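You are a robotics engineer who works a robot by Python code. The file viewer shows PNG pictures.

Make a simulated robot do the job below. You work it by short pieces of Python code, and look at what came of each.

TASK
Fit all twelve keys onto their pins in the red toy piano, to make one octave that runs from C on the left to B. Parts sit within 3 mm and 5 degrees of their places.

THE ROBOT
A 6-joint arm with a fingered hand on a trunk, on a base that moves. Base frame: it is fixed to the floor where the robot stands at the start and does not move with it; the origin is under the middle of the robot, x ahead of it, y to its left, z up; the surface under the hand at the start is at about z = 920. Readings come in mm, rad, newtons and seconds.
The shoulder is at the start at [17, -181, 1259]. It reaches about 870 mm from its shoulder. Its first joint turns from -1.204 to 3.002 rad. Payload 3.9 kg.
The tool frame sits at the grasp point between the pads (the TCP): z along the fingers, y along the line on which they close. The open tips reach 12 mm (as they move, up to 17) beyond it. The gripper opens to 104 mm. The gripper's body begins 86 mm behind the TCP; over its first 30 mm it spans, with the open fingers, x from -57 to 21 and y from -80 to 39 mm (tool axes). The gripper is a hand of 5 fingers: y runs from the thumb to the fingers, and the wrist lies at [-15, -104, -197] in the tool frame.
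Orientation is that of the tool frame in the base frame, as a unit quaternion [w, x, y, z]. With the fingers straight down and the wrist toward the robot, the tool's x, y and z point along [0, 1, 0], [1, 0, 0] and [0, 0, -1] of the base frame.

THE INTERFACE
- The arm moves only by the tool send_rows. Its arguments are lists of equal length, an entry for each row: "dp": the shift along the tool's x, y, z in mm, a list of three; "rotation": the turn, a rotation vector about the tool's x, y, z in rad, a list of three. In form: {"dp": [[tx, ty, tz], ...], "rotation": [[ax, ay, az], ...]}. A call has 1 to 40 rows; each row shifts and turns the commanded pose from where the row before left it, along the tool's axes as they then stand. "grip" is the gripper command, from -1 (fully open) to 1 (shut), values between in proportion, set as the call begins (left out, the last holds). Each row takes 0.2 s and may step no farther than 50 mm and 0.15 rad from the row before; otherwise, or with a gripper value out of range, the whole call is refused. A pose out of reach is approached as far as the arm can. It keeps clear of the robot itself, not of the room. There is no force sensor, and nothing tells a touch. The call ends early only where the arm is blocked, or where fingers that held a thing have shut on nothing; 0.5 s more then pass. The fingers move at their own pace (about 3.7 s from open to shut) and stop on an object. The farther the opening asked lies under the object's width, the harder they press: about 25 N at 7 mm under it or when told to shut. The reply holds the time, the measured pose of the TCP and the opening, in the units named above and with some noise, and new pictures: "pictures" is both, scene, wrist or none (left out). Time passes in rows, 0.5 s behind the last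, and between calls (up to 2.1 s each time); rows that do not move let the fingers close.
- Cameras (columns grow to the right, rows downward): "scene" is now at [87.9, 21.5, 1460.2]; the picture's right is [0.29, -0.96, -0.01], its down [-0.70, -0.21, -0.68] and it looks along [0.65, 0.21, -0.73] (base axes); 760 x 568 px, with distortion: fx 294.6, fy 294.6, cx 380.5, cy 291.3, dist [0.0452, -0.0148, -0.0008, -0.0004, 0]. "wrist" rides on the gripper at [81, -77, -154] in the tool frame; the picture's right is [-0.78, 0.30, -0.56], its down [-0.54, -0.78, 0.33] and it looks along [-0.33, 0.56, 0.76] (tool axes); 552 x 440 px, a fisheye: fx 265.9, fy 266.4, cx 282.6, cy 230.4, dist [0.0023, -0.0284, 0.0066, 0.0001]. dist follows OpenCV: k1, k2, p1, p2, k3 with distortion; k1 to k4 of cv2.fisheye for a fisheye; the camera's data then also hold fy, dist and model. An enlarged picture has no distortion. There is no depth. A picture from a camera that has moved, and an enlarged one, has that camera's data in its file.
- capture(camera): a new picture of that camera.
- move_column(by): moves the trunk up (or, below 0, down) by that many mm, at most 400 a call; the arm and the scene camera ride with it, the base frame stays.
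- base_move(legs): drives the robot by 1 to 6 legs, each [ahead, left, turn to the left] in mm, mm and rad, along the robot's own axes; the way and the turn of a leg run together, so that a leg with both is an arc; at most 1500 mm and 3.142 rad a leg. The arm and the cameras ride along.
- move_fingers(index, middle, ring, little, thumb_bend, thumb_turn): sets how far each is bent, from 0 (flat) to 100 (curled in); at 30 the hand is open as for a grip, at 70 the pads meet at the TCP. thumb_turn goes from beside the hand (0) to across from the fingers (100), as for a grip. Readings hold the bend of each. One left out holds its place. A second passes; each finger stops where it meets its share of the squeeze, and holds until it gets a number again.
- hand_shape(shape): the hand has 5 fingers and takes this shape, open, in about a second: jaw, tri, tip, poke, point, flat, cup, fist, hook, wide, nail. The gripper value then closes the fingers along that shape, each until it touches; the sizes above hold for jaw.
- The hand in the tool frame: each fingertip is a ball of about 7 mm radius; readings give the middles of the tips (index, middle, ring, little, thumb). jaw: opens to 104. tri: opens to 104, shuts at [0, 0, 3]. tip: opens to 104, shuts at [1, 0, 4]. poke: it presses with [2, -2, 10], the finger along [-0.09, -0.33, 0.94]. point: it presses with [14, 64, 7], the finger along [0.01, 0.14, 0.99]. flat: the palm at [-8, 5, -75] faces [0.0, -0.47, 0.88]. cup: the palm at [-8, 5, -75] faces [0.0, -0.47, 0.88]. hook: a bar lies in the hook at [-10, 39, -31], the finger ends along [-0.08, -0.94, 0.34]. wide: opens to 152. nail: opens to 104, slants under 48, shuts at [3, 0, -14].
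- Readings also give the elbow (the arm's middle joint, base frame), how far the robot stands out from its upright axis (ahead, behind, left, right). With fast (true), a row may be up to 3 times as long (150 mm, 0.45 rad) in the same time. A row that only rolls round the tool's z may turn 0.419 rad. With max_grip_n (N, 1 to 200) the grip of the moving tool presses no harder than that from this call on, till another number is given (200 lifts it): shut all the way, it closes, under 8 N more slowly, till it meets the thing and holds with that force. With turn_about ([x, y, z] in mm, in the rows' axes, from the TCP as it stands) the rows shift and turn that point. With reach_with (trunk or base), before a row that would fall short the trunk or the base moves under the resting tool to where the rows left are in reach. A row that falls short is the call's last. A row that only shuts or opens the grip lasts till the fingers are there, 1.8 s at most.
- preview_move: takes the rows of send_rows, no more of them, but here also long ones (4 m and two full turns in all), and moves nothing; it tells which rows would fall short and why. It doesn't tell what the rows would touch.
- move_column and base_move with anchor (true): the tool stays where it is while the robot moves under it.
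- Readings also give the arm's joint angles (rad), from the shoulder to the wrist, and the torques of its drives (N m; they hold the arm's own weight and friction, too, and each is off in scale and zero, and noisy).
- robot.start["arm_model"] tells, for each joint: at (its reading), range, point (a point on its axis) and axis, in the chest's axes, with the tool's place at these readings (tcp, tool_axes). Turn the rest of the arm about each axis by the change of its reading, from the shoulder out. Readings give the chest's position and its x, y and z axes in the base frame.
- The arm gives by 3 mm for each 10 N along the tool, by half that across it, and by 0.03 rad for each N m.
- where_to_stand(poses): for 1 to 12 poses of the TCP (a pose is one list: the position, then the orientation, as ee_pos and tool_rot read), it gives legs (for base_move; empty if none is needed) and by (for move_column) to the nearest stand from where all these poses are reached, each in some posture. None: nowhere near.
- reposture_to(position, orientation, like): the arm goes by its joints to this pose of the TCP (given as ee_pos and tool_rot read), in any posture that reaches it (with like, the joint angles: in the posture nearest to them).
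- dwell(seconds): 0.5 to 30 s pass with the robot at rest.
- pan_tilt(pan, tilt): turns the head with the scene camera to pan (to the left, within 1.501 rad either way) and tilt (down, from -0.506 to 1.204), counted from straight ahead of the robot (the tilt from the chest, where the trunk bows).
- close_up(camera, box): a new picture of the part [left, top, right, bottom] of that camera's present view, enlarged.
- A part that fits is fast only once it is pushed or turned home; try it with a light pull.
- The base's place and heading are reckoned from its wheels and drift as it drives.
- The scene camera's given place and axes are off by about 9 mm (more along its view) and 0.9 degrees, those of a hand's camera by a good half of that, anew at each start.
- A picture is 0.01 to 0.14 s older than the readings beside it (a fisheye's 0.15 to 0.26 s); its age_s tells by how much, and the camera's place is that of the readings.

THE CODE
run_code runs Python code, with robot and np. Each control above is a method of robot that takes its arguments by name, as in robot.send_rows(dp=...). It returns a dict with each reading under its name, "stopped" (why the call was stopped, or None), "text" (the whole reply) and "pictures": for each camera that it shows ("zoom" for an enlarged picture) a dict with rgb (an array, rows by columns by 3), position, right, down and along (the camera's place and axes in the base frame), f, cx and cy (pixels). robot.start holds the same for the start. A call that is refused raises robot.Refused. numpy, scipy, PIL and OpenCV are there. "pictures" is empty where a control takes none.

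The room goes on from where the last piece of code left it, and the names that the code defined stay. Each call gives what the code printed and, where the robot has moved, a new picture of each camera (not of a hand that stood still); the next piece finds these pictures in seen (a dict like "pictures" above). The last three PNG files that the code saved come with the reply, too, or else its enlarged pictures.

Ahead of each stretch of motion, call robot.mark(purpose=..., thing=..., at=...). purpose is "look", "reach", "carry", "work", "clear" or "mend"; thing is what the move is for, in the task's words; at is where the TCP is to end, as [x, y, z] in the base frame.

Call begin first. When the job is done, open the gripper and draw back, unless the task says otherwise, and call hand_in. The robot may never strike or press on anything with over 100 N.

Request:
begin()

```text
The code runs in /workdir/runs/start0.
time: 0.0
ee_pos: [457.6, -372.7, 1234.9]
tool_rot: [-0.001, 0.707, 0.707, 0.001]
grip_width: 103.5
shape: jaw
bend: [30.0, 30.0, 30.0, 30.0, 30.0, 97.0]
fingertips: [[5.6, 57.7, 2.7], [-10.6, 58.7, 4.0], [-27.6, 58.7, -0.3], [-42.8, 56.8, -19.3], [0.5, -59.8, 2.0]]
joint angles: [0.037, 2.358, 0.0, 2.066, 1.937, -0.656, 0.585]
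joint torques: [12.94, 10.34, 0.06, -5.36, -1.22, 0.93, -0.16]
elbow: [43.2, -415.9, 1495.4]
trunk travel left (down, up): [-363.0, 94.0]
robot x, y, heading: [-0.4, -0.4, 0.005]
stands out: [534.0, 284.0, 284.0, 498.0]
chest position: [-23.4, -4.9, 1259.1]
chest axes: [[0.9997, 0.0001, -0.0252], [0.0, 1.0, 0.0034], [0.0252, -0.0034, 0.9997]]
head pan, tilt: [0.3, 0.796]
at 0 s; pictures: scene, wrist
```

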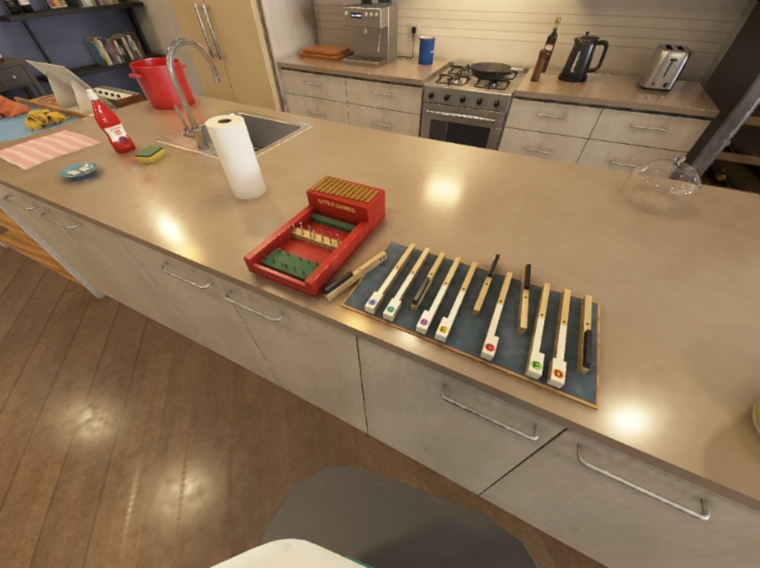

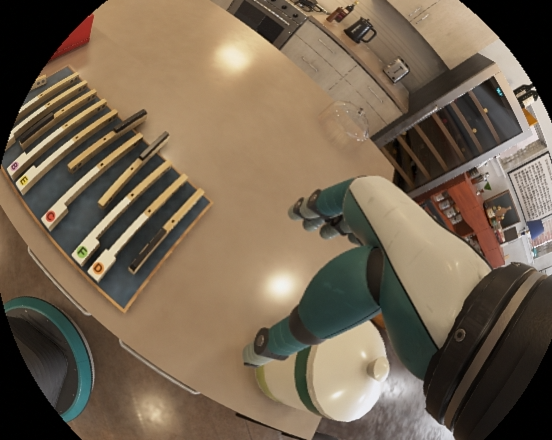

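```python
from PIL import Image
import cv2, json
def save(p,name):
    Image.fromarray(p['rgb']).save(name)
print(robot.start.keys())
print(robot.start['arm_model'])
for k,v in robot.start['pictures'].items():
    print(k,{a:b for a,b in v.items() if a!='rgb'})
r=robot.close_up(camera='scene',box=[235,165,405,305]); z1=r['pictures']['zoom']; save(z1,'a.png')
print({a:b for a,b in z1.items() if a!='rgb'}, z1['rgb'].shape)
r=robot.close_up(camera='scene',box=[315,230,485,360]); z2=r['pictures']['zoom']; save(z2,'b.png')
r=robot.close_up(camera='scene',box=[440,240,630,420]); z3=r['pictures']['zoom']; save(z3,'c.png')
```

```text
dict_keys(['stopped', 'text', 'time', 'ee_pos', 'tool_rot', 'grip_width', 'shape', 'bend', 'fingertips', 'joint angles', 'joint torques', 'elbow', 'trunk travel left (down, up)', 'robot x, y, heading', 'stands out', 'chest position', 'chest axes', 'head pan, tilt', 'pictures', 'arm_model'])
{'at': [0.03595, 2.35794, 0.0, 2.06682, 1.93644, -0.65607, 0.58469], 'range': [[-1.15192, 2.96706], [-0.40143, 2.56563], [0.0, 0.0], [0.03491, 2.51327], [-2.86234, 2.86234], [-2.00713, 2.00713], [-3.00197, 3.00197]], 'point': [[39.5, -107.3, 1.4], [39.5, -177.0, 1.7], [37.0, -246.8, 72.2], [60.8, -409.8, 237.8], [160.8, -395.8, 227.3], [371.1, -378.2, 185.7], [405.3, -378.4, 142.6]], 'axis': [[-0.0001, -1.0, 0.0034], [-0.9993, 0.0, -0.0363], [0.0, 0.0, 0.0], [-0.0255, 0.7107, 0.703], [0.8911, 0.3349, -0.3061], [0.4322, -0.8319, 0.348], [0.6219, -0.0045, -0.7831]], 'slides': [False, False, False, False, False, False, False], 'tcp': [480.5, -364.3, -8.9], 'tool_axes': [[0.0, 1.0, -0.0058], [0.9997, 0.0001, 0.0254], [0.0254, -0.0058, -0.9997]]}
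scene {'position': array([  87.9,   21.5, 1460.2]), 'right': array([ 0.2948, -0.9555, -0.0107]), 'down': array([-0.7001, -0.2084, -0.6829]), 'along': array([ 0.6503,  0.2088, -0.7304]), 'f': 294.6, 'cx': 380.5, 'cy': 291.3, 'fy': 294.6, 'dist': array([ 0.0452, -0.0148, -0.0008, -0.0004,  0.    ]), 'model': 'radial', 'age_s': 0.031}
wrist {'position': array([ 382.6, -290.9, 1390. ]), 'right': array([ 0.2957, -0.7767,  0.556 ]), 'down': array([-0.7772, -0.5341, -0.3327]), 'along': array([ 0.5554, -0.3337, -0.7617]), 'f': 265.9, 'cx': 282.6, 'cy': 230.4, 'fy': 266.4, 'dist': array([ 0.0023, -0.0284,  0.0066,  0.0001]), 'model': 'fisheye', 'age_s': 0.252}
{'position': array([  87.9,   21.5, 1460.2]), 'right': array([ 0.2948, -0.9555, -0.0107]), 'down': array([-0.7001, -0.2084, -0.6829]), 'along': array([ 0.6503,  0.2088, -0.7304]), 'f': 1206.1, 'cx': 624.5, 'cy': 512.3, 'age_s': 0.031} (568, 760, 3)
at 0 s; pictures: a.png, b.png, c.png
```

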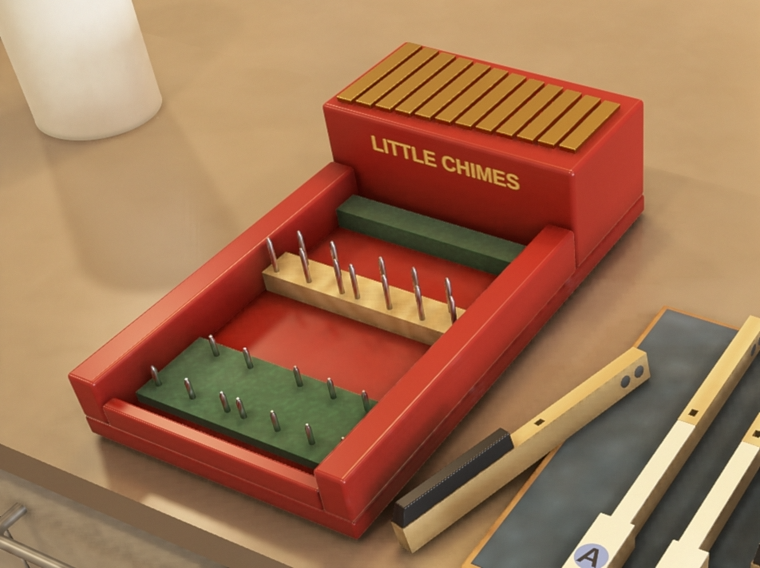

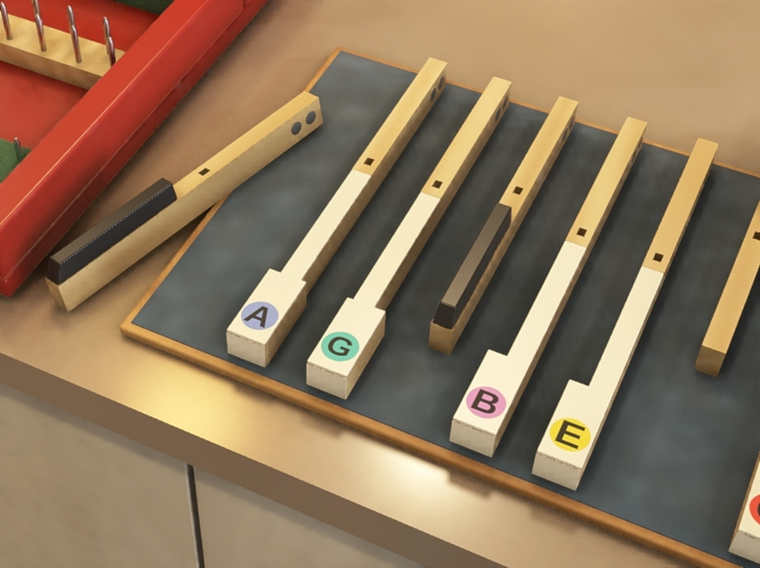

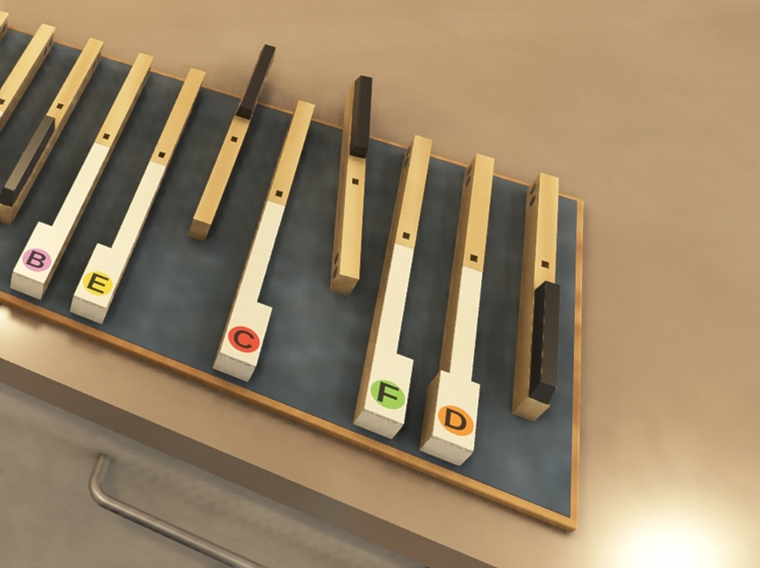

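```python
def zoom(cx,cy,cam='scene',w=126):
    h=w*568/760 if cam=='scene' else w*440/552
    r=robot.close_up(camera=cam,box=[cx-w/2,cy-h/2,cx+w/2,cy+h/2]); return r['pictures']['zoom']
def meta(p): return {a:b for a,b in p.items() if a!='rgb'}
zp1=zoom(305,250); save(zp1,'a.png'); print(meta(zp1))
zp2=zoom(335,215); save(zp2,'b.png')
zp3=zoom(375,280); save(zp3,'c.png')
```

```text
{'position': array([  87.9,   21.5, 1460.2]), 'right': array([ 0.2948, -0.9555, -0.0107]), 'down': array([-0.7001, -0.2084, -0.6829]), 'along': array([ 0.6503,  0.2088, -0.7304]), 'f': 1785.0, 'cx': 832.9, 'cy': 532.9, 'age_s': 0.031}
at 0 s; pictures: a.png, b.png, c.png
```

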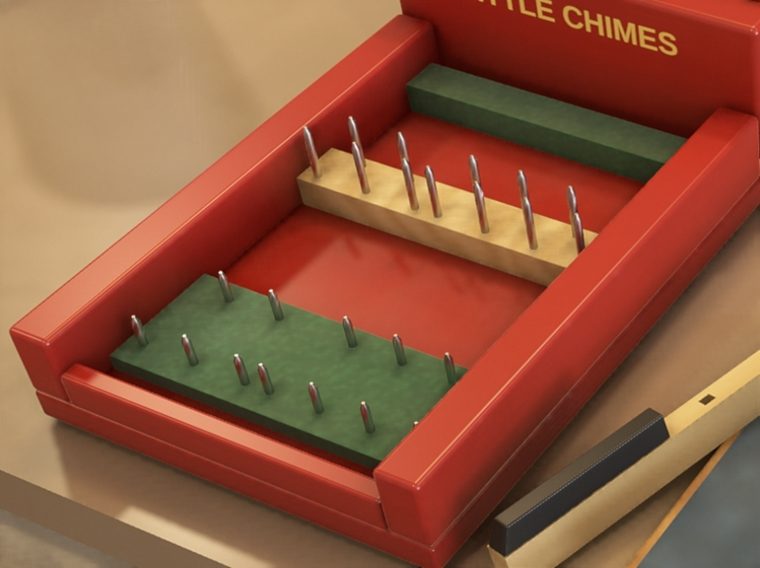

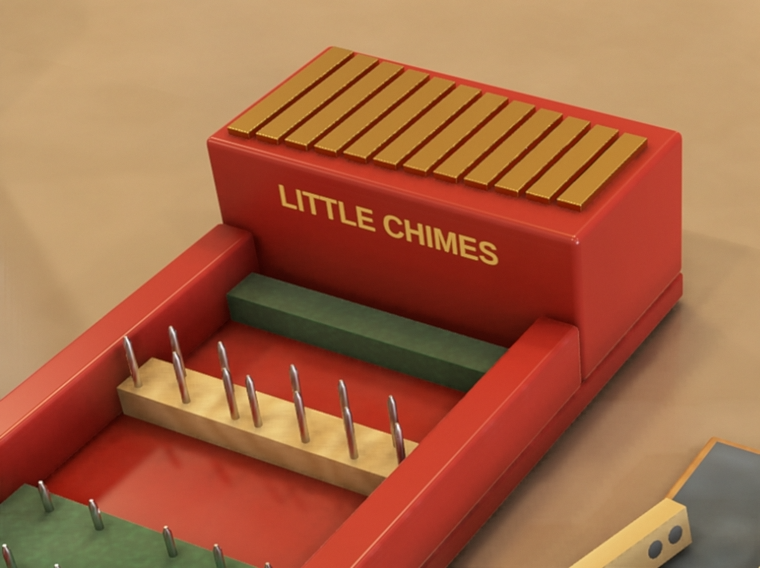

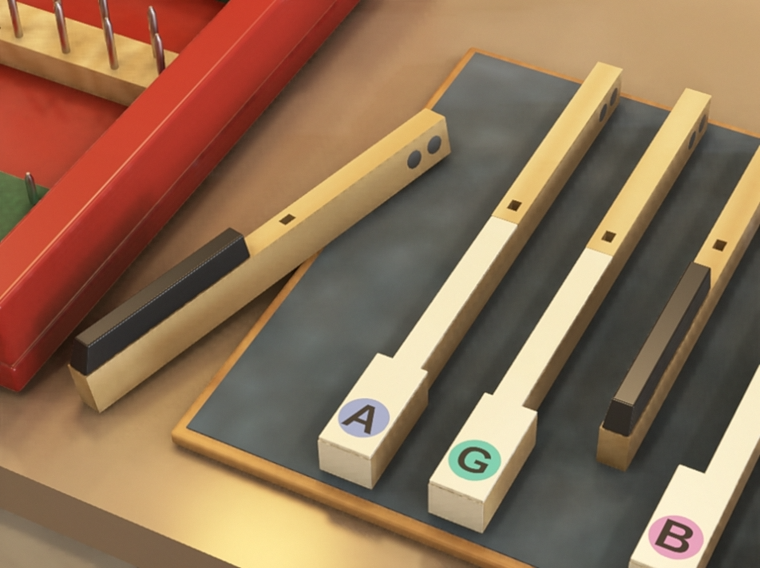

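```python
def ray(p,u,v):
    if p.get('model')=='fisheye':
        K=np.array([[p['f'],0,p['cx']],[0,p['fy'],p['cy']],[0,0,1]])
        x,y=cv2.fisheye.undistortPoints(np.array([[[u,v]]],float),K,np.array(p['dist'],float))[0,0]
    elif p.get('model')=='radial':
        K=np.array([[p['f'],0,p['cx']],[0,p['fy'],p['cy']],[0,0,1]])
        x,y=cv2.undistortPoints(np.array([[[u,v]]],float),K,np.array(p['dist'],float))[0,0]
    else:
        x,y=(u-p['cx'])/p['f'],(v-p['cy'])/p['f']
    d=x*np.array(p['right'])+y*np.array(p['down'])+np.array(p['along'])
    return np.array(p['position'],float),d/np.linalg.norm(d)
def onz(p,u,v,z):
    o,d=ray(p,u,v); return o+d*(z-o[2])/d[2]
def proj(p,P):
    P=np.atleast_2d(np.array(P,float))-np.array(p['position'])
    c=np.stack([P@np.array(p['right']),P@np.array(p['down']),P@np.array(p['along'])],-1)
    x,y=c[:,0]/c[:,2],c[:,1]/c[:,2]
    if p.get('model')=='fisheye':
        r=np.hypot(c[:,0],c[:,1]); th=np.arctan2(r,c[:,2]); k=p['dist']
        td=th*(1+k[0]*th**2+k[1]*th**4+k[2]*th**6+k[3]*th**8)
        return np.stack([p['f']*td*c[:,0]/r+p['cx'],p['fy']*td*c[:,1]/r+p['cy']],-1)
    if p.get('model')=='radial':
        k1,k2,p1,p2,k3=p['dist']; r2=x*x+y*y; s=1+k1*r2+k2*r2*r2+k3*r2**3
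        xd=x*s+2*p1*x*y+p2*(r2+2*x*x); yd=y*s+p1*(r2+2*y*y)+2*p2*x*y
        return np.stack([p['f']*xd+p['cx'],p['fy']*yd+p['cy']],-1)
    return np.stack([p['f']*x+p['cx'],p['f']*y+p['cy']],-1)
np.set_printoptions(precision=1,suppress=True,linewidth=150)
print('piano base corners',onz(zp1,48,416,920),onz(z1,360,540,920),onz(z1,643,211,920))
print('mat',onz(z2,121,332,920),onz(z2,338,50,922),onz(z3,575,532,920),onz(z3,583,200,922))
print('A key bottom front',onz(zp3,321,469,923),onz(zp3,371,488,923))
print('askew',onz(zp3,100,411,920),onz(zp3,450,150,924))
def ortho(p,x0,x1,y0,y1,z,s=2):
    xs=np.arange(x1,x0,-1/s); ys=np.arange(y1,y0,-1/s)
    X,Y=np.meshgrid(xs,ys,indexing='ij')
    uv=proj(p,np.stack([X.ravel(),Y.ravel(),np.full(X.size,z)],-1)).reshape(X.shape+(2,)).astype(np.float32)
    return cv2.remap(p['rgb'],uv[...,0],uv[...,1],cv2.INTER_CUBIC)
zall=zoom(425,295,w=380)
Image.fromarray(ortho(zall,350,800,-300,450,940,1.5)).save('a.png')
zw=robot.close_up(camera='wrist',box=[0,50,260,320])['pictures']['zoom']; save(zw,'b.png'); print(meta(zw))
Image.fromarray(ortho(robot.start['pictures']['wrist'],350,800,-300,450,940,1.5)).save('c.png')
```

```text
piano base corners [537.3 531.3 920. ] [501.6 321.9 920. ] [888.3 259.  920. ]
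mat [495.7 253.4 920. ] [768.5 207.2 922. ] [ 402.6 -280.6  920. ] [ 676.7 -328.5  922. ]
A key bottom front [496.3 190.9 923. ] [492.9 169.3 923. ]
askew [501.6 287.5 920. ] [692.2 195.9 924. ]
{'position': array([ 382.6, -290.9, 1390. ]), 'right': array([ 0.3, -0.8,  0.6]), 'down': array([-0.8, -0.5, -0.3]), 'along': array([ 0.6, -0.3, -0.8]), 'f': 128.7, 'cx': 275.8, 'cy': 275.8, 'age_s': 0.252}
at 0 s; pictures: a.png, b.png, c.png
```

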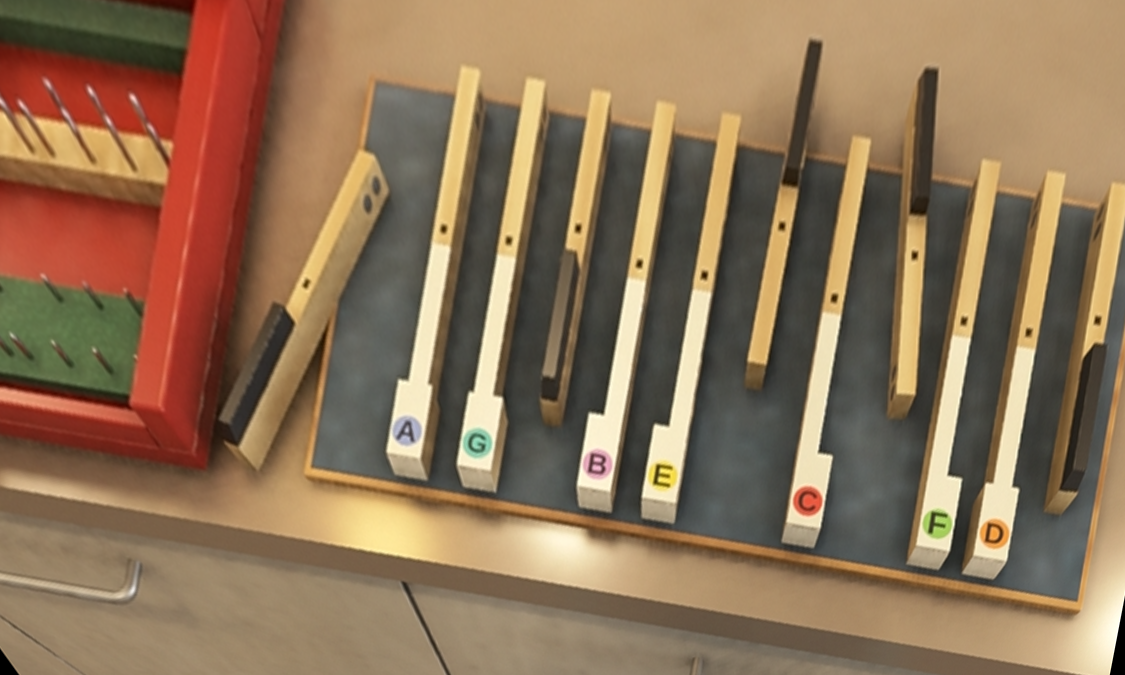

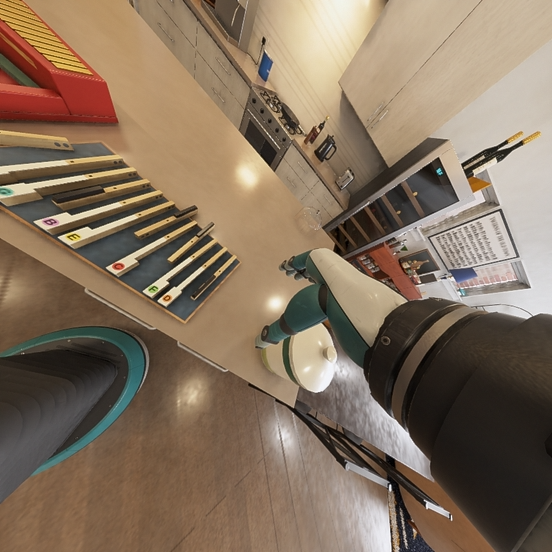

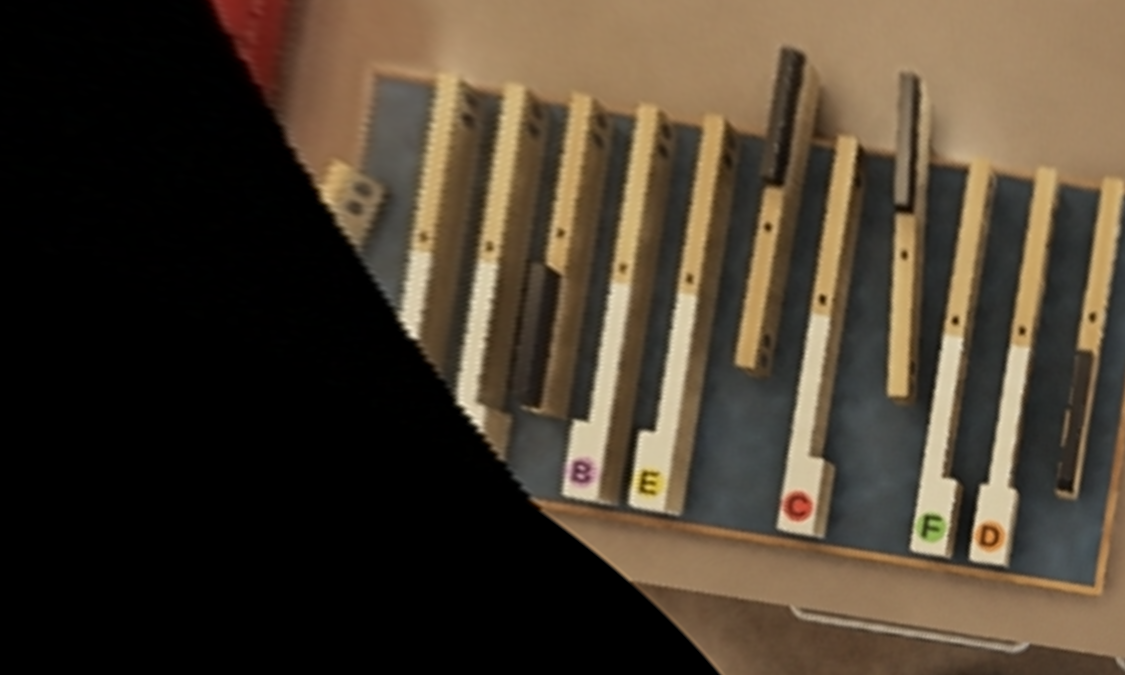

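```python
from scipy.spatial.transform import Rotation as Rot
from scipy.optimize import least_squares
import pickle
np.set_printoptions(precision=3,suppress=True,linewidth=160)
S0={}
for nm,(cx,cy) in dict(k1=(420,285),k2=(470,300),k3=(520,295),k4=(560,345),k5=(560,305),k6=(480,335),pf=(295,262)).items():
    S0[nm]=zoom(cx,cy)
S0.update(zp1=zp1,zp2=zp2,zp3=zp3,z1=z1,z2=z2,z3=z3)
W0={}
for nm,(cx,cy) in dict(a=(150,220),b=(110,160),c=(90,240),d=(60,130)).items():
    W0[nm]=zoom(cx,cy,'wrist',w=110)
print(meta(W0['a']),W0['a']['rgb'].shape)
save(S0['k4'],'a.png'); save(W0['a'],'b.png'); save(W0['b'],'c.png')
AM=robot.start['arm_model']
def fk(q):
    R=np.eye(3); t=np.zeros(3); pts=[]
    for i in range(7):
        ax=np.array(AM['axis'][i]); p=np.array(AM['point'][i])
        pts.append(R@p+t)
        if np.linalg.norm(ax)<.5: continue
        Ri=Rot.from_rotvec(ax/np.linalg.norm(ax)*(q[i]-AM['at'][i])).as_matrix()
        t=t+R@(p-Ri@p); R=R@Ri
    return R@np.array(AM['tcp'])+t, R@np.array(AM['tool_axes']).T, pts
print(fk(robot.start['joint angles'])[:2])
CA=np.array(robot.start['chest axes']).T; CP=np.array(robot.start['chest position'])
print(CA@fk(robot.start['joint angles'])[0]+CP)
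def quat(R):
    x,y,z,w=Rot.from_matrix(R).as_quat(); return [float(w),float(x),float(y),float(z)]
def qR(q): return Rot.from_quat([q[1],q[2],q[3],q[0]]).as_matrix()
def Rdown(yaw):  # tool y points along heading yaw (deg), z down
    a=np.radians(yaw); y=np.array([np.cos(a),np.sin(a),0]); z=np.array([0,0,-1.]); return np.stack([np.cross(y,z),y,z],1)
P=lambda p,yaw:[*map(float,p),*quat(Rdown(yaw))]
print(robot.where_to_stand(poses=[P([690,470,980],80),P([660,330,980],80),P([585,-280,940],80),P([585,-280,1040],80),P([690,470,1050],80)]))
print(robot.where_to_stand(poses=[P([680,-75,950],-100),P([660,-160,950],-92)]))
```

```text
{'position': array([ 382.6, -290.9, 1390. ]), 'right': array([ 0.296, -0.777,  0.556]), 'down': array([-0.777, -0.534, -0.333]), 'along': array([ 0.555, -0.334, -0.762]), 'f': 960.5, 'cx': 840.6, 'cy': 323.2, 'age_s': 0.252} (552, 552, 3)
(array([ 480.657, -364.454,   -8.215]), array([[ 0.001,  1.   ,  0.027],
       [ 1.   , -0.001, -0.005],
       [-0.005,  0.027, -1.   ]]))
[ 456.905 -369.278 1237.536]
{'stopped': None, 'text': 'legs: None\nby: None', 'legs': None, 'by': None, 'pictures': {}}
{'stopped': None, 'text': 'legs: [[150.0, 225.0, 0.0]]\nby: 0.0', 'legs': [[150.0, 225.0, 0.0]], 'by': 0.0, 'pictures': {}}
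at 0 s; pictures: scene, wrist, a.png, b.png, c.png
```

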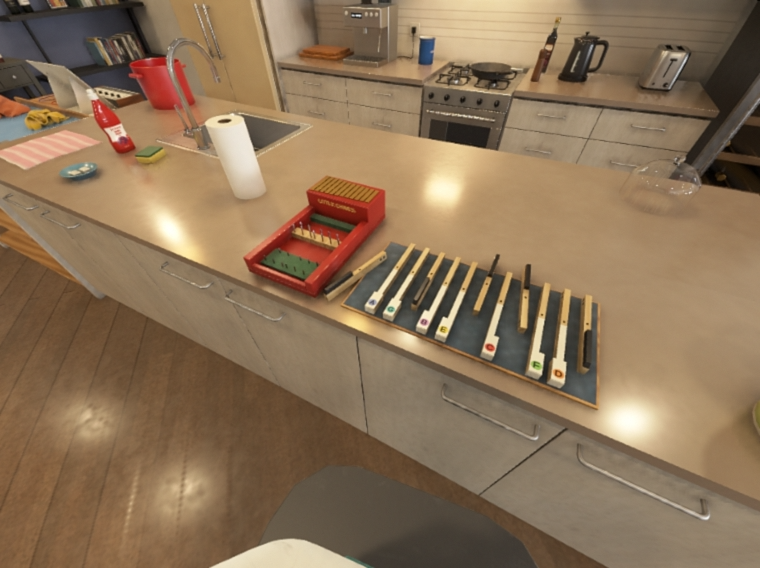

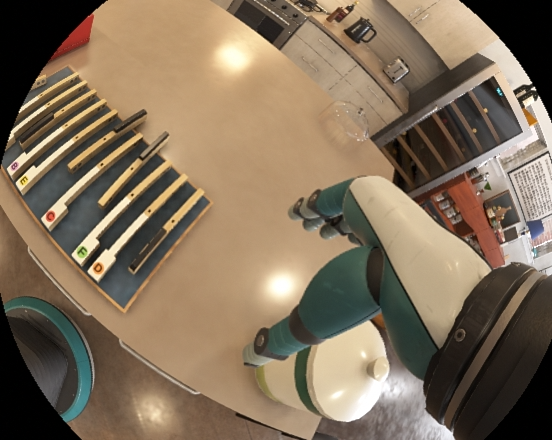

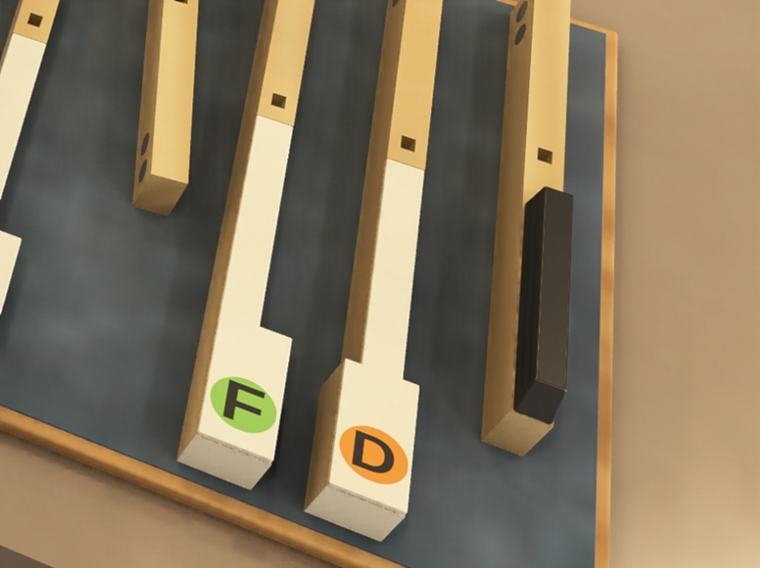

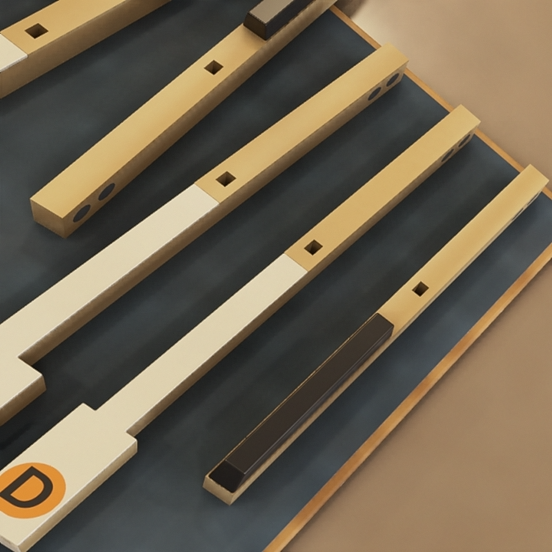

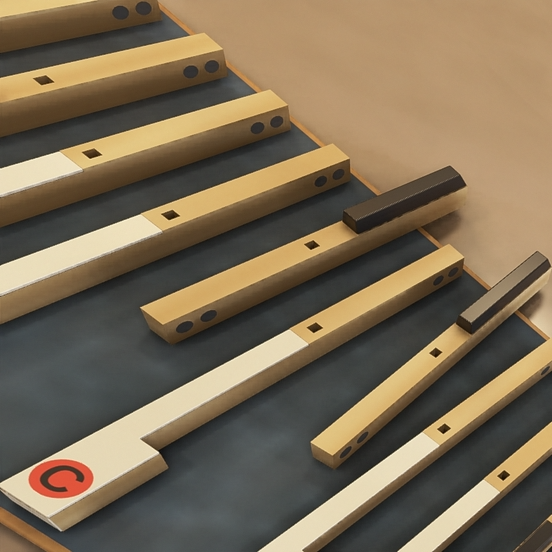

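```python
import time
AX=np.array(AM['axis']); PT=np.array(AM['point']); AT=np.array(AM['at']); RG=np.array(AM['range']); JI=[0,1,3,4,5,6]
def rod(ax,a):
    K=np.array([[0,-ax[2],ax[1]],[ax[2],0,-ax[0]],[-ax[1],ax[0],0]]); return np.eye(3)+np.sin(a)*K+(1-np.cos(a))*K@K
AXn=np.array([a/np.linalg.norm(a) if np.linalg.norm(a)>0 else a for a in AX]); TC=np.array(AM['tcp']); TA=np.array(AM['tool_axes']).T
def fkj(q):
    R=np.eye(3); t=np.zeros(3); ps=[]; zs=[]
    for i in JI:
        ps.append(R@PT[i]+t); zs.append(R@AXn[i])
        Ri=rod(AXn[i],q[i]-AT[i]); t=t+R@(PT[i]-Ri@PT[i]); R=R@Ri
    p=R@TC+t; ps=np.array(ps); zs=np.array(zs)
    return p,R@TA,np.vstack([np.cross(zs,p-ps).T,zs.T*200]),ps
def ik(p,R,q0,it=60):
    q=np.array(q0,float)
    for k in range(it):
        pc,Rc,J,_=fkj(q)
        e=np.r_[p-pc,200*cv2.Rodrigues(R@Rc.T)[0].ravel()]
        if np.linalg.norm(e)<0.3: return q,True
        dq=J.T@np.linalg.solve(J@J.T+25*np.eye(6),e); m=np.abs(dq).max()
        if m>.3: dq*=.3/m
        q[JI]+=dq; q=np.clip(q,RG[:,0],RG[:,1])
    return q,False
rng=np.random.default_rng(0)
def allik(p,R,n=14):
    out=[]
    for k in range(n):
        q,ok=ik(p,R,rng.uniform(RG[:,0],RG[:,1]) if k else AT)
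        if ok and not any(np.abs(q-o).max()<.05 for o in out): out.append(q)
    return out
t0=time.time()
for yaw in (90,-90):
  for dz in (0,):
    print('yaw',yaw,'dz',dz)
    for y in range(-500,401,100):
        p=CA.T@(np.array([500,y,950-dz])-CP)
        s=allik(p,CA.T@Rdown(yaw))
        print(y,[(np.round(q[JI],2).tolist(),np.round(fkj(q)[3][2]).tolist()) for q in s])
print(time.time()-t0)
```

```text
yaw 90 dz 0
-500 []
-400 [([0.9, 0.68, 0.66, -2.13, 1.94, 1.19], [260.0, -384.0, -134.0])]
-300 [([0.74, 0.56, 1.02, -2.06, 1.93, 1.48], [252.0, -352.0, -184.0]), ([-1.12, 2.52, 1.3, 0.36, 1.0, 0.78], [294.0, -370.0, 93.0])]
-200 [([0.69, 0.38, 1.22, -2.14, 1.92, 1.68], [259.0, -300.0, -215.0])]
-100 [([0.68, 0.16, 1.32, -2.31, 1.92, 1.79], [268.0, -231.0, -233.0])]
0 []
100 [([0.71, -0.29, 1.23, -2.72, 1.79, 1.87], [270.0, -84.0, -219.0])]
200 []
300 []
400 []
yaw -90 dz 0
-500 [([-1.05, 2.56, 1.19, -1.24, 0.85, -1.25], [294.0, -359.0, 114.0]), ([0.63, 0.4, 1.33, -0.32, -1.81, 1.26], [244.0, -305.0, -227.0])]
-400 [([0.6, 0.17, 1.45, -0.54, -1.92, 1.26], [249.0, -234.0, -249.0])]
-300 [([0.6, -0.09, 1.47, -0.79, -1.95, 1.28], [250.0, -149.0, -254.0])]
-200 [([0.6, -0.33, 1.41, -1.01, -1.94, 1.35], [241.0, -69.0, -240.0])]
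-100 []
0 []
100 []
200 []
300 []
400 []
2.365196943283081
at 0 s; pictures: none, as the robot has not moved
```

```python
def margin(q): return np.minimum(q-RG[:,0],RG[:,1]-q)[JI].min()
def reach(p,yaw,dz=0,q0=None):
    pc=CA.T@(np.array([p[0],p[1],p[2]-dz])-CP)
    q,ok=ik(pc,CA.T@Rdown(yaw),q0 if q0 is not None else [-0.5,2.0,0,1.7,1.2,0.3,0.3],it=40)
    return q,ok
t0=time.time()
for yaw in (0,30,45,60,90,-45,-90):
    print('yaw',yaw); print('     ',' '.join('%4d'%y for y in range(200,-701,-100)))
    for x in range(700,99,-100):
        row=[]
        for y in range(200,-701,-100):
            s=allik(CA.T@(np.array([x,y,950])-CP),CA.T@Rdown(yaw),n=5)
            s=[q for q in s]
            if s:
                q=max(s,key=margin); row.append(('%3d'%(100*margin(q)))+('U' if q[1]>1.2 else 'd'))
            else: row.append('   .')
        print('%4d '%x,' '.join(row))
print(time.time()-t0)
```

```text
yaw 0
       200  100    0 -100 -200 -300 -400 -500 -600 -700
 700     .    .   0d  16d  34d  53d  51d    .    .    .
 600     .    .    .   6d  32d  51d  12d  71d    .    .
 500     .    .    .    .    .  37d  59d  78d  58d    .
 400     .    .    .    .  18d  37d    .    .    .  96U
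 300     .    .    .    .    .    .    .    .    .    .
 200     .    .    .    .    .    .    .    .    .    .
 100     .    .    .    .    .    .    .    .    .    .
yaw 30
       200  100    0 -100 -200 -300 -400 -500 -600 -700
 700     .    .   9d  26d    .  51d    .    .    .    .
 600     .    .    .    .  35d  45d  66d  55d    .    .
 500     .    .    .    .    .  42d  59d  67d  52d    .
 400     .    .    .    .  26U  22d    .    .  90U    .
 300     .    .    .    .  13U    .    .    .    .  72U
 200     .    .    .    .    .    .    .    .    .    .
 100     .    .    .    .    .    .    .    .    .    .
yaw 45
       200  100    0 -100 -200 -300 -400 -500 -600 -700
 700     .    .    .  31d    .    .    .    .    .    .
 600     .    .   7d  26d  48d  38d  43d    .    .    .
 500     .    .    .    .  21d  53d  55d    .    .    .
 400     .    .    .   0d  19d  30d  86U  82U  52d    .
 300     .    .    .    .    .    .    .    .    .    .
 200     .    .    .    .    .    .    .    .    .    .
 100     .    .    .    .    .    .    .    .    .    .
yaw 60
       200  100    0 -100 -200 -300 -400 -500 -600 -700
 700     .    .    .    .    .    .    .    .    .    .
 600     .    .    .  39d  43d  29d  36d    .    .    .
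 500     .    .    .  29d  35d  39d  30d  24d    .    .
 400     .    .    .  24d  45d  40d  66U  59U  21d    .
 300     .    .   2d  21d  32U    .    .    .    .    .
 200     .    .    .    .    .    .    .    .    .  25U
 100     .    .    .    .    .    .    .    .    .    .
yaw 90
       200  100    0 -100 -200 -300 -400 -500 -600 -700
 700     .    .    .    .    .    .    .    .    .    .
 600     .   1d  34d  30d  27d    .    .    .    .    .
 500     .    .    .   8d    .   8d   6d    .    .    .
 400     .    .    .    .   9U  16d  13d   0d    .    .
 300     .    .    .    .  38U  64U    .    .   5U    .
 200     .    .    .  10d    .    .    .    .    .    .
 100     .    .    .    .    .    .    .    .    .  16U
yaw -45
       200  100    0 -100 -200 -300 -400 -500 -600 -700
 700     .    .    .   8d    .  40d  41d    .    .    .
 600     .    .    .  16d  16d  39d  52d  65d  63d    .
 500     .    .    .    .   6d  28d  32d  47d  67d    .
 400     .    .    .    .    .  10U  23U    .    .  92U
 300     .    .    .    .    .    .    .    .    .    .
 200     .    .    .    .    .    .    .    .    .    .
 100     .    .    .    .    .    .    .    .    .    .
yaw -90
       200  100    0 -100 -200 -300 -400 -500 -600 -700
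 700     .    .    .    .    .    .    .    .    .    .
 600     .    .    .    .  15d    .  32d  52d    .    .
 500     .    .    .    .   6d   5d   8d  19d   5U    .
 400     .    .    .    .    .    .   2U  38U  41U  47d
 300     .    .    .    .    .    .   2U    .    .    .
 200     .    .    .    .    .    .    .    .    .    .
 100     .    .    .    .    .    .    .    .    .    .
21.613017082214355
at 0 s; pictures: none, as the robot has not moved
```

```python
KK=np.array([[[0,-a[2],a[1]],[a[2],0,-a[0]],[-a[1],a[0],0]] for a in AXn]); KK2=KK@KK
def bfk(Q):
    n=len(Q); R=np.tile(np.eye(3),(n,1,1)); t=np.zeros((n,3)); ps=[]; zs=[]
    for i in JI:
        ps.append(R@PT[i]+t); zs.append(R@AXn[i])
        a=(Q[:,i]-AT[i])[:,None,None]; Ri=np.eye(3)+np.sin(a)*KK[i]+(1-np.cos(a))*KK2[i]
        t=t+np.einsum('nij,nj->ni',R,PT[i]-Ri@PT[i]); R=R@Ri
    p=R@TC+t; ps=np.stack(ps,1); zs=np.stack(zs,1)
    J=np.concatenate([np.cross(zs,p[:,None]-ps),zs*200],2).transpose(0,2,1)
    return p,R@TA,J,ps
def bik(Pp,Rr,Q,it=50):
    Q=Q.copy()
    for k in range(it):
        p,R,J,_=bfk(Q)
        e=np.concatenate([Pp-p,200*Rot.from_matrix(Rr@R.transpose(0,2,1)).as_rotvec()],1)
        dq=np.einsum('nji,nj->ni',J,np.linalg.solve(J@J.transpose(0,2,1)+9*np.eye(6),e[...,None])[...,0])
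        m=np.abs(dq).max(1,keepdims=True); dq*=np.minimum(1,.4/np.maximum(m,1e-9))
        Q[:,JI]+=dq
    Q=(Q+np.pi)%(2*np.pi)-np.pi
    mg=np.minimum(Q-RG[:,0],RG[:,1]-Q)[:,JI].min(1)
    return Q,np.linalg.norm(e,axis=1)<.5,mg
def sols(plist,Rlist,ns=24,CAx=None,CPx=None):
    CAx=CA if CAx is None else CAx; CPx=CP if CPx is None else CPx
    Pp=np.repeat((np.array(plist,float)-CPx)@CAx,ns,0); Rr=np.repeat(CAx.T@np.array(Rlist),ns,0)
    Q,ok,mg=bik(Pp,Rr,rng.uniform(RG[:,0],RG[:,1],(len(Pp),7)))
    out=[]
    for i in range(len(plist)):
        o=[]
        for j in range(i*ns,(i+1)*ns):
            if ok[j] and mg[j]>0 and not any(np.abs(Q[j]-x).max()<.05 for x in o): o.append(Q[j])
        out.append(o)
    return out
t0=time.time()
XS=list(range(700,99,-100)); YS=list(range(200,-801,-100))
for z in (950,1100):
 for yaw in (0,45,70,90):
    pl=[[x,y,z] for x in XS for y in YS]
    so=sols(pl,[Rdown(yaw)]*len(pl))
    print('z',z,'yaw',yaw); print('     ',' '.join('%9d'%y for y in YS))
    for i,x in enumerate(XS):
        row=[]
        for j,y in enumerate(YS):
            s=so[i*len(YS)+j]; 
            row.append('%9s'%''.join(sorted((('U' if q[5]<0 else 'V') if q[1]>1.3 else ('d' if q[5]<0 else 'e'))+'%d'%min(9,10*margin(q)) for q in s)))
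        print('%4d '%x,' '.join(row))
print(time.time()-t0)
```

```text
z 950 yaw 0
            200       100         0      -100      -200      -300      -400      -500      -600      -700      -800
 700                             d0        d1        d3      d5e0      d5e2                                        
 600                                       d0        d3        d5      d6e1      d7e4                              
 500                                                 d2    U1d3e0      U3d5  U3V2d7e1  U0V0d8e5                    
 400                                             U0d1e2    U1d1e3                                  V0d9e5          
 300                                                                                                               
 200                                                                                                           U2U3
 100                                                                                                             U1
z 950 yaw 45
            200       100         0      -100      -200      -300      -400      -500      -600      -700      -800
 700                         d1e0e0      d3e2        d4                                                            
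 600                           d0e0      d2e2      d3e4      d3e5      d4e5                                        
 500                             e0      d1e3      d2e4    V1d3e5  U0V1d4e5    V0d4e4                              
 400                                       e2      d1e3  U0V4d3e5      V6V8    U0U8e7  U0V0d5e4                    
 300                                       e1        e0                                                            
 200                                                                                                               
 100                                                                                                               
z 950 yaw 70
            200       100         0      -100      -200      -300      -400      -500      -600      -700      -800
 700                                                                                                               
 600         e0        e1      d1e2      d2e3      d2e3      d2e3                                                  
 500                   e0        e2      d0e2      d0e2    V1d1e2  U0V0d1e2      d1e1                              
 400                             e0        e1    V1d1e3    V3d4e4    V3d5e4    V1d3e2      d0d1                    
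 300                                       e2  U0V0V3e3                                  U5V3e3                    
 200                                                                                                               
 100                                                                                                 V0V1          
z 950 yaw 90
            200       100         0      -100      -200      -300      -400      -500      -600      -700      -800
 700                                                                                                               
 600                 d0e1      d1e3      d1e3      d1e2                                                            
 500                   e1        e1        e0        e0      V0e0        e0                                        
 400                                       e0      V0e1    V2d1e1    V2d1e1    V0d0e0                              
 300                                       e0    V3d0e3      V6e6                          V0d0                    
 200                                       e1                                                                      
 100                                                                                                   U1          
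z 1100 yaw 0
            200       100         0      -100      -200      -300      -400      -500      -600      -700      -800
 700                                       d1        d3      d5e0      d6e1                                        
 600                                       d0        d1        d1    V1d2e0    V2d4e3                              
 500                                                       U1V1e0      U4d2  U4V2d4e0  U1V5d4e4                    
 400                                                     U0V4d0e3                                U5U6V6V7          
 300                                                                                                               
 200                                                                                                             U0
 100                                                                                                               
z 1100 yaw 45
            200       100         0      -100      -200      -300      -400      -500      -600      -700      -800
 700                           d1e1      d3e2      d4e3                                                            
 600                           d0e0      d0e2      d0e2      d1e2    V1d1e3                                        
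 500                                       e0      V0e1      d0e2    V4d1e2    V4d1e2                              
 400                                               V3e0  U2U2V5e3                        V6d2e1                    
 300                                                                                                               
 200                                                                                                               
 100                                                                                                               
z 1100 yaw 70
            200       100         0      -100      -200      -300      -400      -500      -600      -700      -800
 700                                                                                                               
 600         e0        e1      d0e2        e1        e1        e1                                                  
 500                   e0                            e0      V1e0      V2e0    U0V0e0                              
 400                                             V2d0e0    V5d3e1  U0V7d3e1    V6d1e0        V0                    
 300                                       V0      V2e3                                                            
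 200                                                                                                               
 100                                                                                                               
z 1100 yaw 90
            200       100         0      -100      -200      -300      -400      -500      -600      -700      -800
 700                                                                                                               
 600                 d0e1      d0e1        e0        e0                                                            
 500                                                           V0        V1                                        
 400                                                 V1      V3d0        V5        V4                              
 300                                       V0    V3d0e0                                    U1V1                    
 200                                                                                                               
 100                                                                                                               
3.9982643127441406
at 0 s; pictures: none, as the robot has not moved
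```

```python
def lab(s): return ''.join(sorted((('U' if q[5]<0 else 'V') if q[1]>1.3 else ('d' if q[5]<0 else 'e'))+'%d'%min(9,10*margin(q)) for q in s))
VS=list(range(400,-601,-100))
for dz in (0,85):
  for h in (0,15,30,45):
    for sgn in (1,-1):
      print('dz',dz,'heading',h,'tool y', 'left' if sgn>0 else 'right'); print('          ',' '.join('%8d'%y for y in VS))
      for u in (510,570):
       for z in (945,1040):
        c,s_=np.cos(np.radians(h)),np.sin(np.radians(h))
        pl=[[u*c+v*s_,-u*s_+v*c,z-dz] for v in VS]
        so=sols(pl,[Rdown(sgn*90-h)]*len(pl),ns=30)
        print('%4d %4d '%(u,z),' '.join('%8s'%lab(s) for s in so))
```

```text
-400     -500     -600
 510  945                 e0       e1     d0e2     d0e2   V0d0e2 U0V2d2e3   V2d3e3   V1d2e2     d0d1         
 510 1040                 e0       e1       e0       e0     V1e0   V3d1e1   V5d2e1   V4d1e0                  
 570  945                        d0e2     d1e3     d0e2     d0e2   V0d1e2   V0d1e2     d0e1                  
 570 1040                        d0e2     d0e1       e1       e0   V2d0e0   V2d0e0     V0e0                  
dz 0 heading 15 tool y right
                400      300      200      100        0     -100     -200     -300     -400     -500     -600
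 510  945                                                                              U3V2 U4V3d1e2 U4V3d3e3
 510 1040                                                                              U3V3   U4V0V5 U5V3V7d2
 570  945                                                                            U0V1d0   U1V1d2     U0d4
 570 1040                                                                              U1V1   U3V3d0   U3V2d2
dz 0 heading 30 tool y left
                400      300      200      100        0     -100     -200     -300     -400     -500     -600
 510  945        e1     d0e2     d1e3     d1e3   V2d3e4   V4d4e7                                U2V2         
 510 1040        e1     d0e2       e1       e1   V3d1e2 U4U4V7e6                                             
 570  945               d1e2     d2e4     d1e3   V1d2e4 U0V2d4e4   U7V4e6     V5V6   U5V1e3                  
 570 1040               d1e2     d0e2     d0e2   V2d1e2   V5d3e3     V5V8                                    
dz 0 heading 30 tool y right
                400      300      200      100        0     -100     -200     -300     -400     -500     -600
 510  945                                                              V1   U2V0V5                           
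 510 1040                                                            U0V1                                    
 570  945                                                              V0     U2V3     V3V6                  
 570 1040                                                            U0V1     U3V4                           
dz 0 heading 45 tool y left
                400      300      200      100        0     -100     -200     -300     -400     -500     -600
 510  945      d2e2     d3e4     d2e4 U0V3V4d4e5                                                               
 510 1040      d2e2     d0e2   V0d0e2   V5d3e3                                                               
 570  945      d3e3     d3e4     d3e5   V2d4e6   U5V5e8                                                      
 570 1040      d3e2     d2e3   V0d1e3   V4d3e4                                                               
dz 0 heading 45 tool y right
                400      300      200      100        0     -100     -200     -300     -400     -500     -600
 510  945                 e0                                  V2                                             
 510 1040                                                     V3                                             
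 570  945                                                     V2     V2V3                                    
 570 1040                                                   U0V3                                             
dz 85 heading 0 tool y left
                400      300      200      100        0     -100     -200     -300     -400     -500     -600
 510  945                                   e1     d1e3     d1e2     d1e2     d1e2     d1e1                  
 510 1040                                   e1       e1       e0       e0     V0e0       e0                  
 570  945                                 d0e1     d1e3     d2e4     d2e3       d2                           
 570 1040                                   e1     d1e2     d0e2     d0e1     d0e1                           
dz 85 heading 0 tool y right
                400      300      200      100        0     -100     -200     -300     -400     -500     -600
 510  945                                                     e0     d1e0     d2e0     d3e0       d4       d6
 510 1040                                                              d0       d0       d0       d2     U0d4
 570  945                                                     e1     d1e1     d3e1     d4e1     d6e0         
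 570 1040                                                              d1       d1     d2e0       d3       d3
dz 85 heading 15 tool y left
                400      300      200      100        0     -100     -200     -300     -400     -500     -600
 510  945                 e0       e1     d1e3     d1e3     d2e3     d3e4     d3e3     d3e3                  
 510 1040                 e0       e1     d0e2       e1   V0d0e2 U0V2d2e2   V2d3e2   V1d2e1     d0d0         
 570  945                        d0e2     d2e3     d2e4     d2e4     d2e3     d2e3                           
 570 1040                        d0e2     d1e3     d0e2     d0e2   V0d1e2 U0V0d1e1     d0e1                  
dz 85 heading 15 tool y right
                400      300      200      100        0     -100     -200     -300     -400     -500     -600
 510  945                                                     d0       d0       d0     U0d1   U0d3e0     d5e1
 510 1040                                                                                U3 U4V4d0e2 U4V3V3d3
 570  945                                          d0e0       d1       d1       d1       d2       d4       d5
 570 1040                                                                            U1V1d0     U2d1     U0d4
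dz 85 heading 30 tool y left
                400      300      200      100        0     -100     -200     -300     -400     -500     -600
 510  945               d1e2     d2e3     d3e5   V0d4e5   V1d6e7   U7V2e8              V1V5                  
 510 1040        e1     d0e2     d1e3     d0e3   V2d2e4   V4d4e7                                V1V2         
 570  945               d2e3     d3e4     d3e5     d4e5     d5e5   V0d7e6     d7e5     d4e2                  
 570 1040               d1e2     d2e4     d1e3   V1d2e3 U0V3d4e4   U7V4e5     V6V6   U5V2V3                  
dz 85 heading 30 tool y right
                400      300      200      100        0     -100     -200     -300     -400     -500     -600
 510  945                                                              V0     V1e0                           
 510 1040                                                              V1   U2V0V5                           
 570  945                                   d0                            U0V0d0e0 U1V0d2e3 U2V1V5d5     V5d7
 570 1040                                                              V0     U2V3     V4V5                  
dz 85 heading 45 tool y left
                400      300      200      100        0     -100     -200     -300     -400     -500     -600
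 510  945      d2e2     d3e4     d4e6 U0V0d5e7 U1U3U3V2d4e8                                                      
 510 1040      d2e2     d2e4     d2e4 U0U3V2V3d3e5                                                               
 570  945        d3     d4e4     d5e6   V0d6e7 U1V1d6e9                                  V2                  
 570 1040      d3e2     d3e4     d3e4 U0V3d4e5     V6e8                                                      
dz 85 heading 45 tool y right
                400      300      200      100        0     -100     -200     -300     -400     -500     -600
 510  945                                                   U0V0   V2V2d0                                    
 510 1040                 e0                                                                                 
 570  945                          d0                         V0     V1e1                                    
 570 1040                                                     V2
at 0 s; pictures: none, as the robot has not moved
```

```python
VS=np.arange(400,-701,-20)
def dbranch(pl,Rl,sgn=1):
    q0=np.array([0.7,0.2,0,1.1,0.8*sgn,-1.8,-1.4*sgn])
    Q,ok,mg=bik((np.array(pl,float)-CP)@CA,CA.T@np.array(Rl),np.tile(q0,(len(pl),1)))
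    return Q,ok&(Q[:,5]<0)&(Q[:,3]>0.35),mg
for h in (0,5,10,15,20,25):
  for u in (540,560,580,600,620):
    o=[]
    for sgn in (1,-1):
        good=np.ones(len(VS),bool)
        for z in (940,1025):
            c,s_=np.cos(np.radians(h)),np.sin(np.radians(h))
            pl=[[u*c+v*s_,-u*s_+v*c,z-85] for v in VS]
            Q,ok,mg=dbranch(pl,[Rdown(sgn*90-h)]*len(pl),sgn); good&=ok&(mg>0.06)
        o.append(''.join('#' if g else '.' for g in good))
    print('%2d %d'%(h,u),*o)
```

```text
0 540 ...................##................................... .............................######################.....
 0 560 ...................######............................... .............................####################.......
 0 580 ..................################...................... ............................###################.........
 0 600 ...................###########.......................... ............................################............
 0 620 ........................................................ ...............................########.................
 5 540 .................###.................................... ...................................#################....
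 5 560 ................#######................................. ..........................########################......
 5 580 ...............#####################.................... ..........................######################........
 5 600 ................#################....................... .........................#####################..........
 5 620 ....................#########........................... ...........................################.............
10 540 ...............#####........############................ .........................................############...
10 560 ..............#########....############................. ......................................#############.....
10 580 .............#########################.................. .................................#################......
10 600 .............#######################.................... ......................##########################........
10 620 ................#################....................... ........................#####################...........
15 540 ............########..####################.............. ...........................................###########..
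15 560 ...........##############################............... .........................................###########....
15 580 ..........#############################................. .......................................############.....
15 600 ...........##########################................... ....................................#############.......
15 620 .............######################..................... ......................#########################.........
20 540 .........##################################............. ...........................................###########..
20 560 ........##################################.............. ...........................................##########...
20 580 ........################################................ .........................................###########....
20 600 .........#############################.................. .......................................###########......
20 620 ...........#########################.................... ....................................############........
25 540 ......#####################################............. .........................................#............#.
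25 560 .....#####################################.............. ..........................................####.....###..
25 580 ......###################################............... ..........................................##########....
25 600 ........###############################................. .........................................##########.....
25 620 .........############################................... .......................................##########.......
at 0 s; pictures: none, as the robot has not moved
```

```python
robot.mark(purpose='reach',thing='piano keys',at=[620,70,1320])
r=robot.base_move(legs=[[135,347,0.17]]); print(r['text'])
S1a={}
for nm,P_ in dict(p=[660,410,950],k=[600,220,930]).items():
    uv=proj(r['pictures']['scene'],P_)[0]; S1a[nm]=zoom(*uv,w=200)
r=robot.move_column(by=85); print(r['text'])
r=robot.pan_tilt(pan=-0.3,tilt=0.87); print(r['text']); sc=r['pictures']['scene']; print(meta(sc))
uv=proj(sc,[680,410,960])[0]; zA=zoom(*uv,w=200); save(zA,'a.png')
uv=proj(sc,[620,410,955])[0]; zB=zoom(*uv,w=126); save(zB,'b.png')
uv=proj(sc,[600,220,930])[0]; zC=zoom(*uv,w=160); save(zC,'c.png')
```

```text
time: 3.0
ee_pos: [614.7, 70.9, 1234.9]
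tool_rot: [-0.002, 0.645, 0.764, 0.0]
grip_width: 103.5
shape: jaw
bend: [30.0, 30.0, 30.0, 30.0, 30.0, 97.0]
fingertips: [[5.6, 57.7, 2.7], [-10.6, 58.7, 4.0], [-27.6, 58.7, -0.3], [-42.8, 56.8, -19.3], [0.5, -59.8, 2.0]]
joint angles: [0.035, 2.358, 0.0, 2.065, 1.939, -0.656, 0.581]
joint torques: [13.55, 10.1, 0.31, -5.8, -1.22, 0.78, -0.17]
elbow: [215.5, -39.4, 1492.8]
trunk travel left (down, up): [-363.0, 94.0]
robot x, y, heading: [99.3, 361.0, 0.169]
stands out: [534.0, 304.0, 284.0, 497.0]
chest position: [79.4, 353.9, 1259.3]
chest axes: [[0.9857, 0.1664, -0.0252], [-0.1663, 0.9861, 0.0033], [0.0254, 0.001, 0.9997]]
head pan, tilt: [0.3, 0.796]
time: 4.7
ee_pos: [614.9, 69.7, 1318.3]
tool_rot: [-0.002, 0.645, 0.764, 0.0]
grip_width: 103.5
shape: jaw
bend: [30.0, 30.0, 30.0, 30.0, 30.0, 97.0]
fingertips: [[5.6, 57.7, 2.7], [-10.6, 58.7, 4.0], [-27.6, 58.7, -0.3], [-42.8, 56.8, -19.3], [0.5, -59.8, 2.0]]
joint angles: [-0.021, 2.389, 0.0, 2.044, 1.972, -0.625, 0.562]
joint torques: [14.07, 10.86, 0.29, -6.22, -1.08, 0.82, -0.21]
elbow: [213.2, -32.8, 1588.0]
trunk travel left (down, up): [-448.0, 9.0]
robot x, y, heading: [99.3, 360.9, 0.169]
stands out: [534.0, 305.0, 284.0, 490.0]
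chest position: [72.7, 352.1, 1344.2]
chest axes: [[0.9861, 0.1663, -0.0009], [-0.1663, 0.9861, 0.0036], [0.0015, -0.0034, 1.0]]
head pan, tilt: [0.298, 0.796]
time: 6.1
ee_pos: [613.7, 71.1, 1319.2]
tool_rot: [-0.001, 0.645, 0.764, 0.0]
grip_width: 103.5
shape: jaw
bend: [30.0, 30.0, 30.0, 30.0, 30.0, 97.0]
fingertips: [[5.6, 57.7, 2.7], [-10.6, 58.7, 4.0], [-27.6, 58.7, -0.3], [-42.8, 56.8, -19.3], [0.5, -59.8, 2.0]]
joint angles: [-0.019, 2.393, 0.0, 2.044, 1.976, -0.623, 0.562]
joint torques: [13.56, 10.21, 0.13, -5.63, -1.1, 0.86, -0.17]
elbow: [214.7, -31.9, 1588.2]
trunk travel left (down, up): [-448.0, 9.0]
robot x, y, heading: [99.3, 360.9, 0.169]
stands out: [534.0, 305.0, 284.0, 489.0]
chest position: [72.5, 352.4, 1344.1]
chest axes: [[0.9861, 0.1663, -0.0008], [-0.1663, 0.9861, 0.0034], [0.0013, -0.0032, 1.0]]
head pan, tilt: [-0.3, 0.869]
{'position': array([ 177.9,  344.2, 1540.8]), 'right': array([-0.132, -0.991, -0.003]), 'down': array([-0.758,  0.103, -0.644]), 'along': array([ 0.638, -0.083, -0.765]), 'f': 294.6, 'cx': 380.5, 'cy': 291.3, 'fy': 294.6, 'dist': array([ 0.045, -0.015, -0.001, -0.   ,  0.   ]), 'model': 'radial', 'age_s': 0.028}
at 6 s; pictures: scene, wrist, a.png, b.png, c.png
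```

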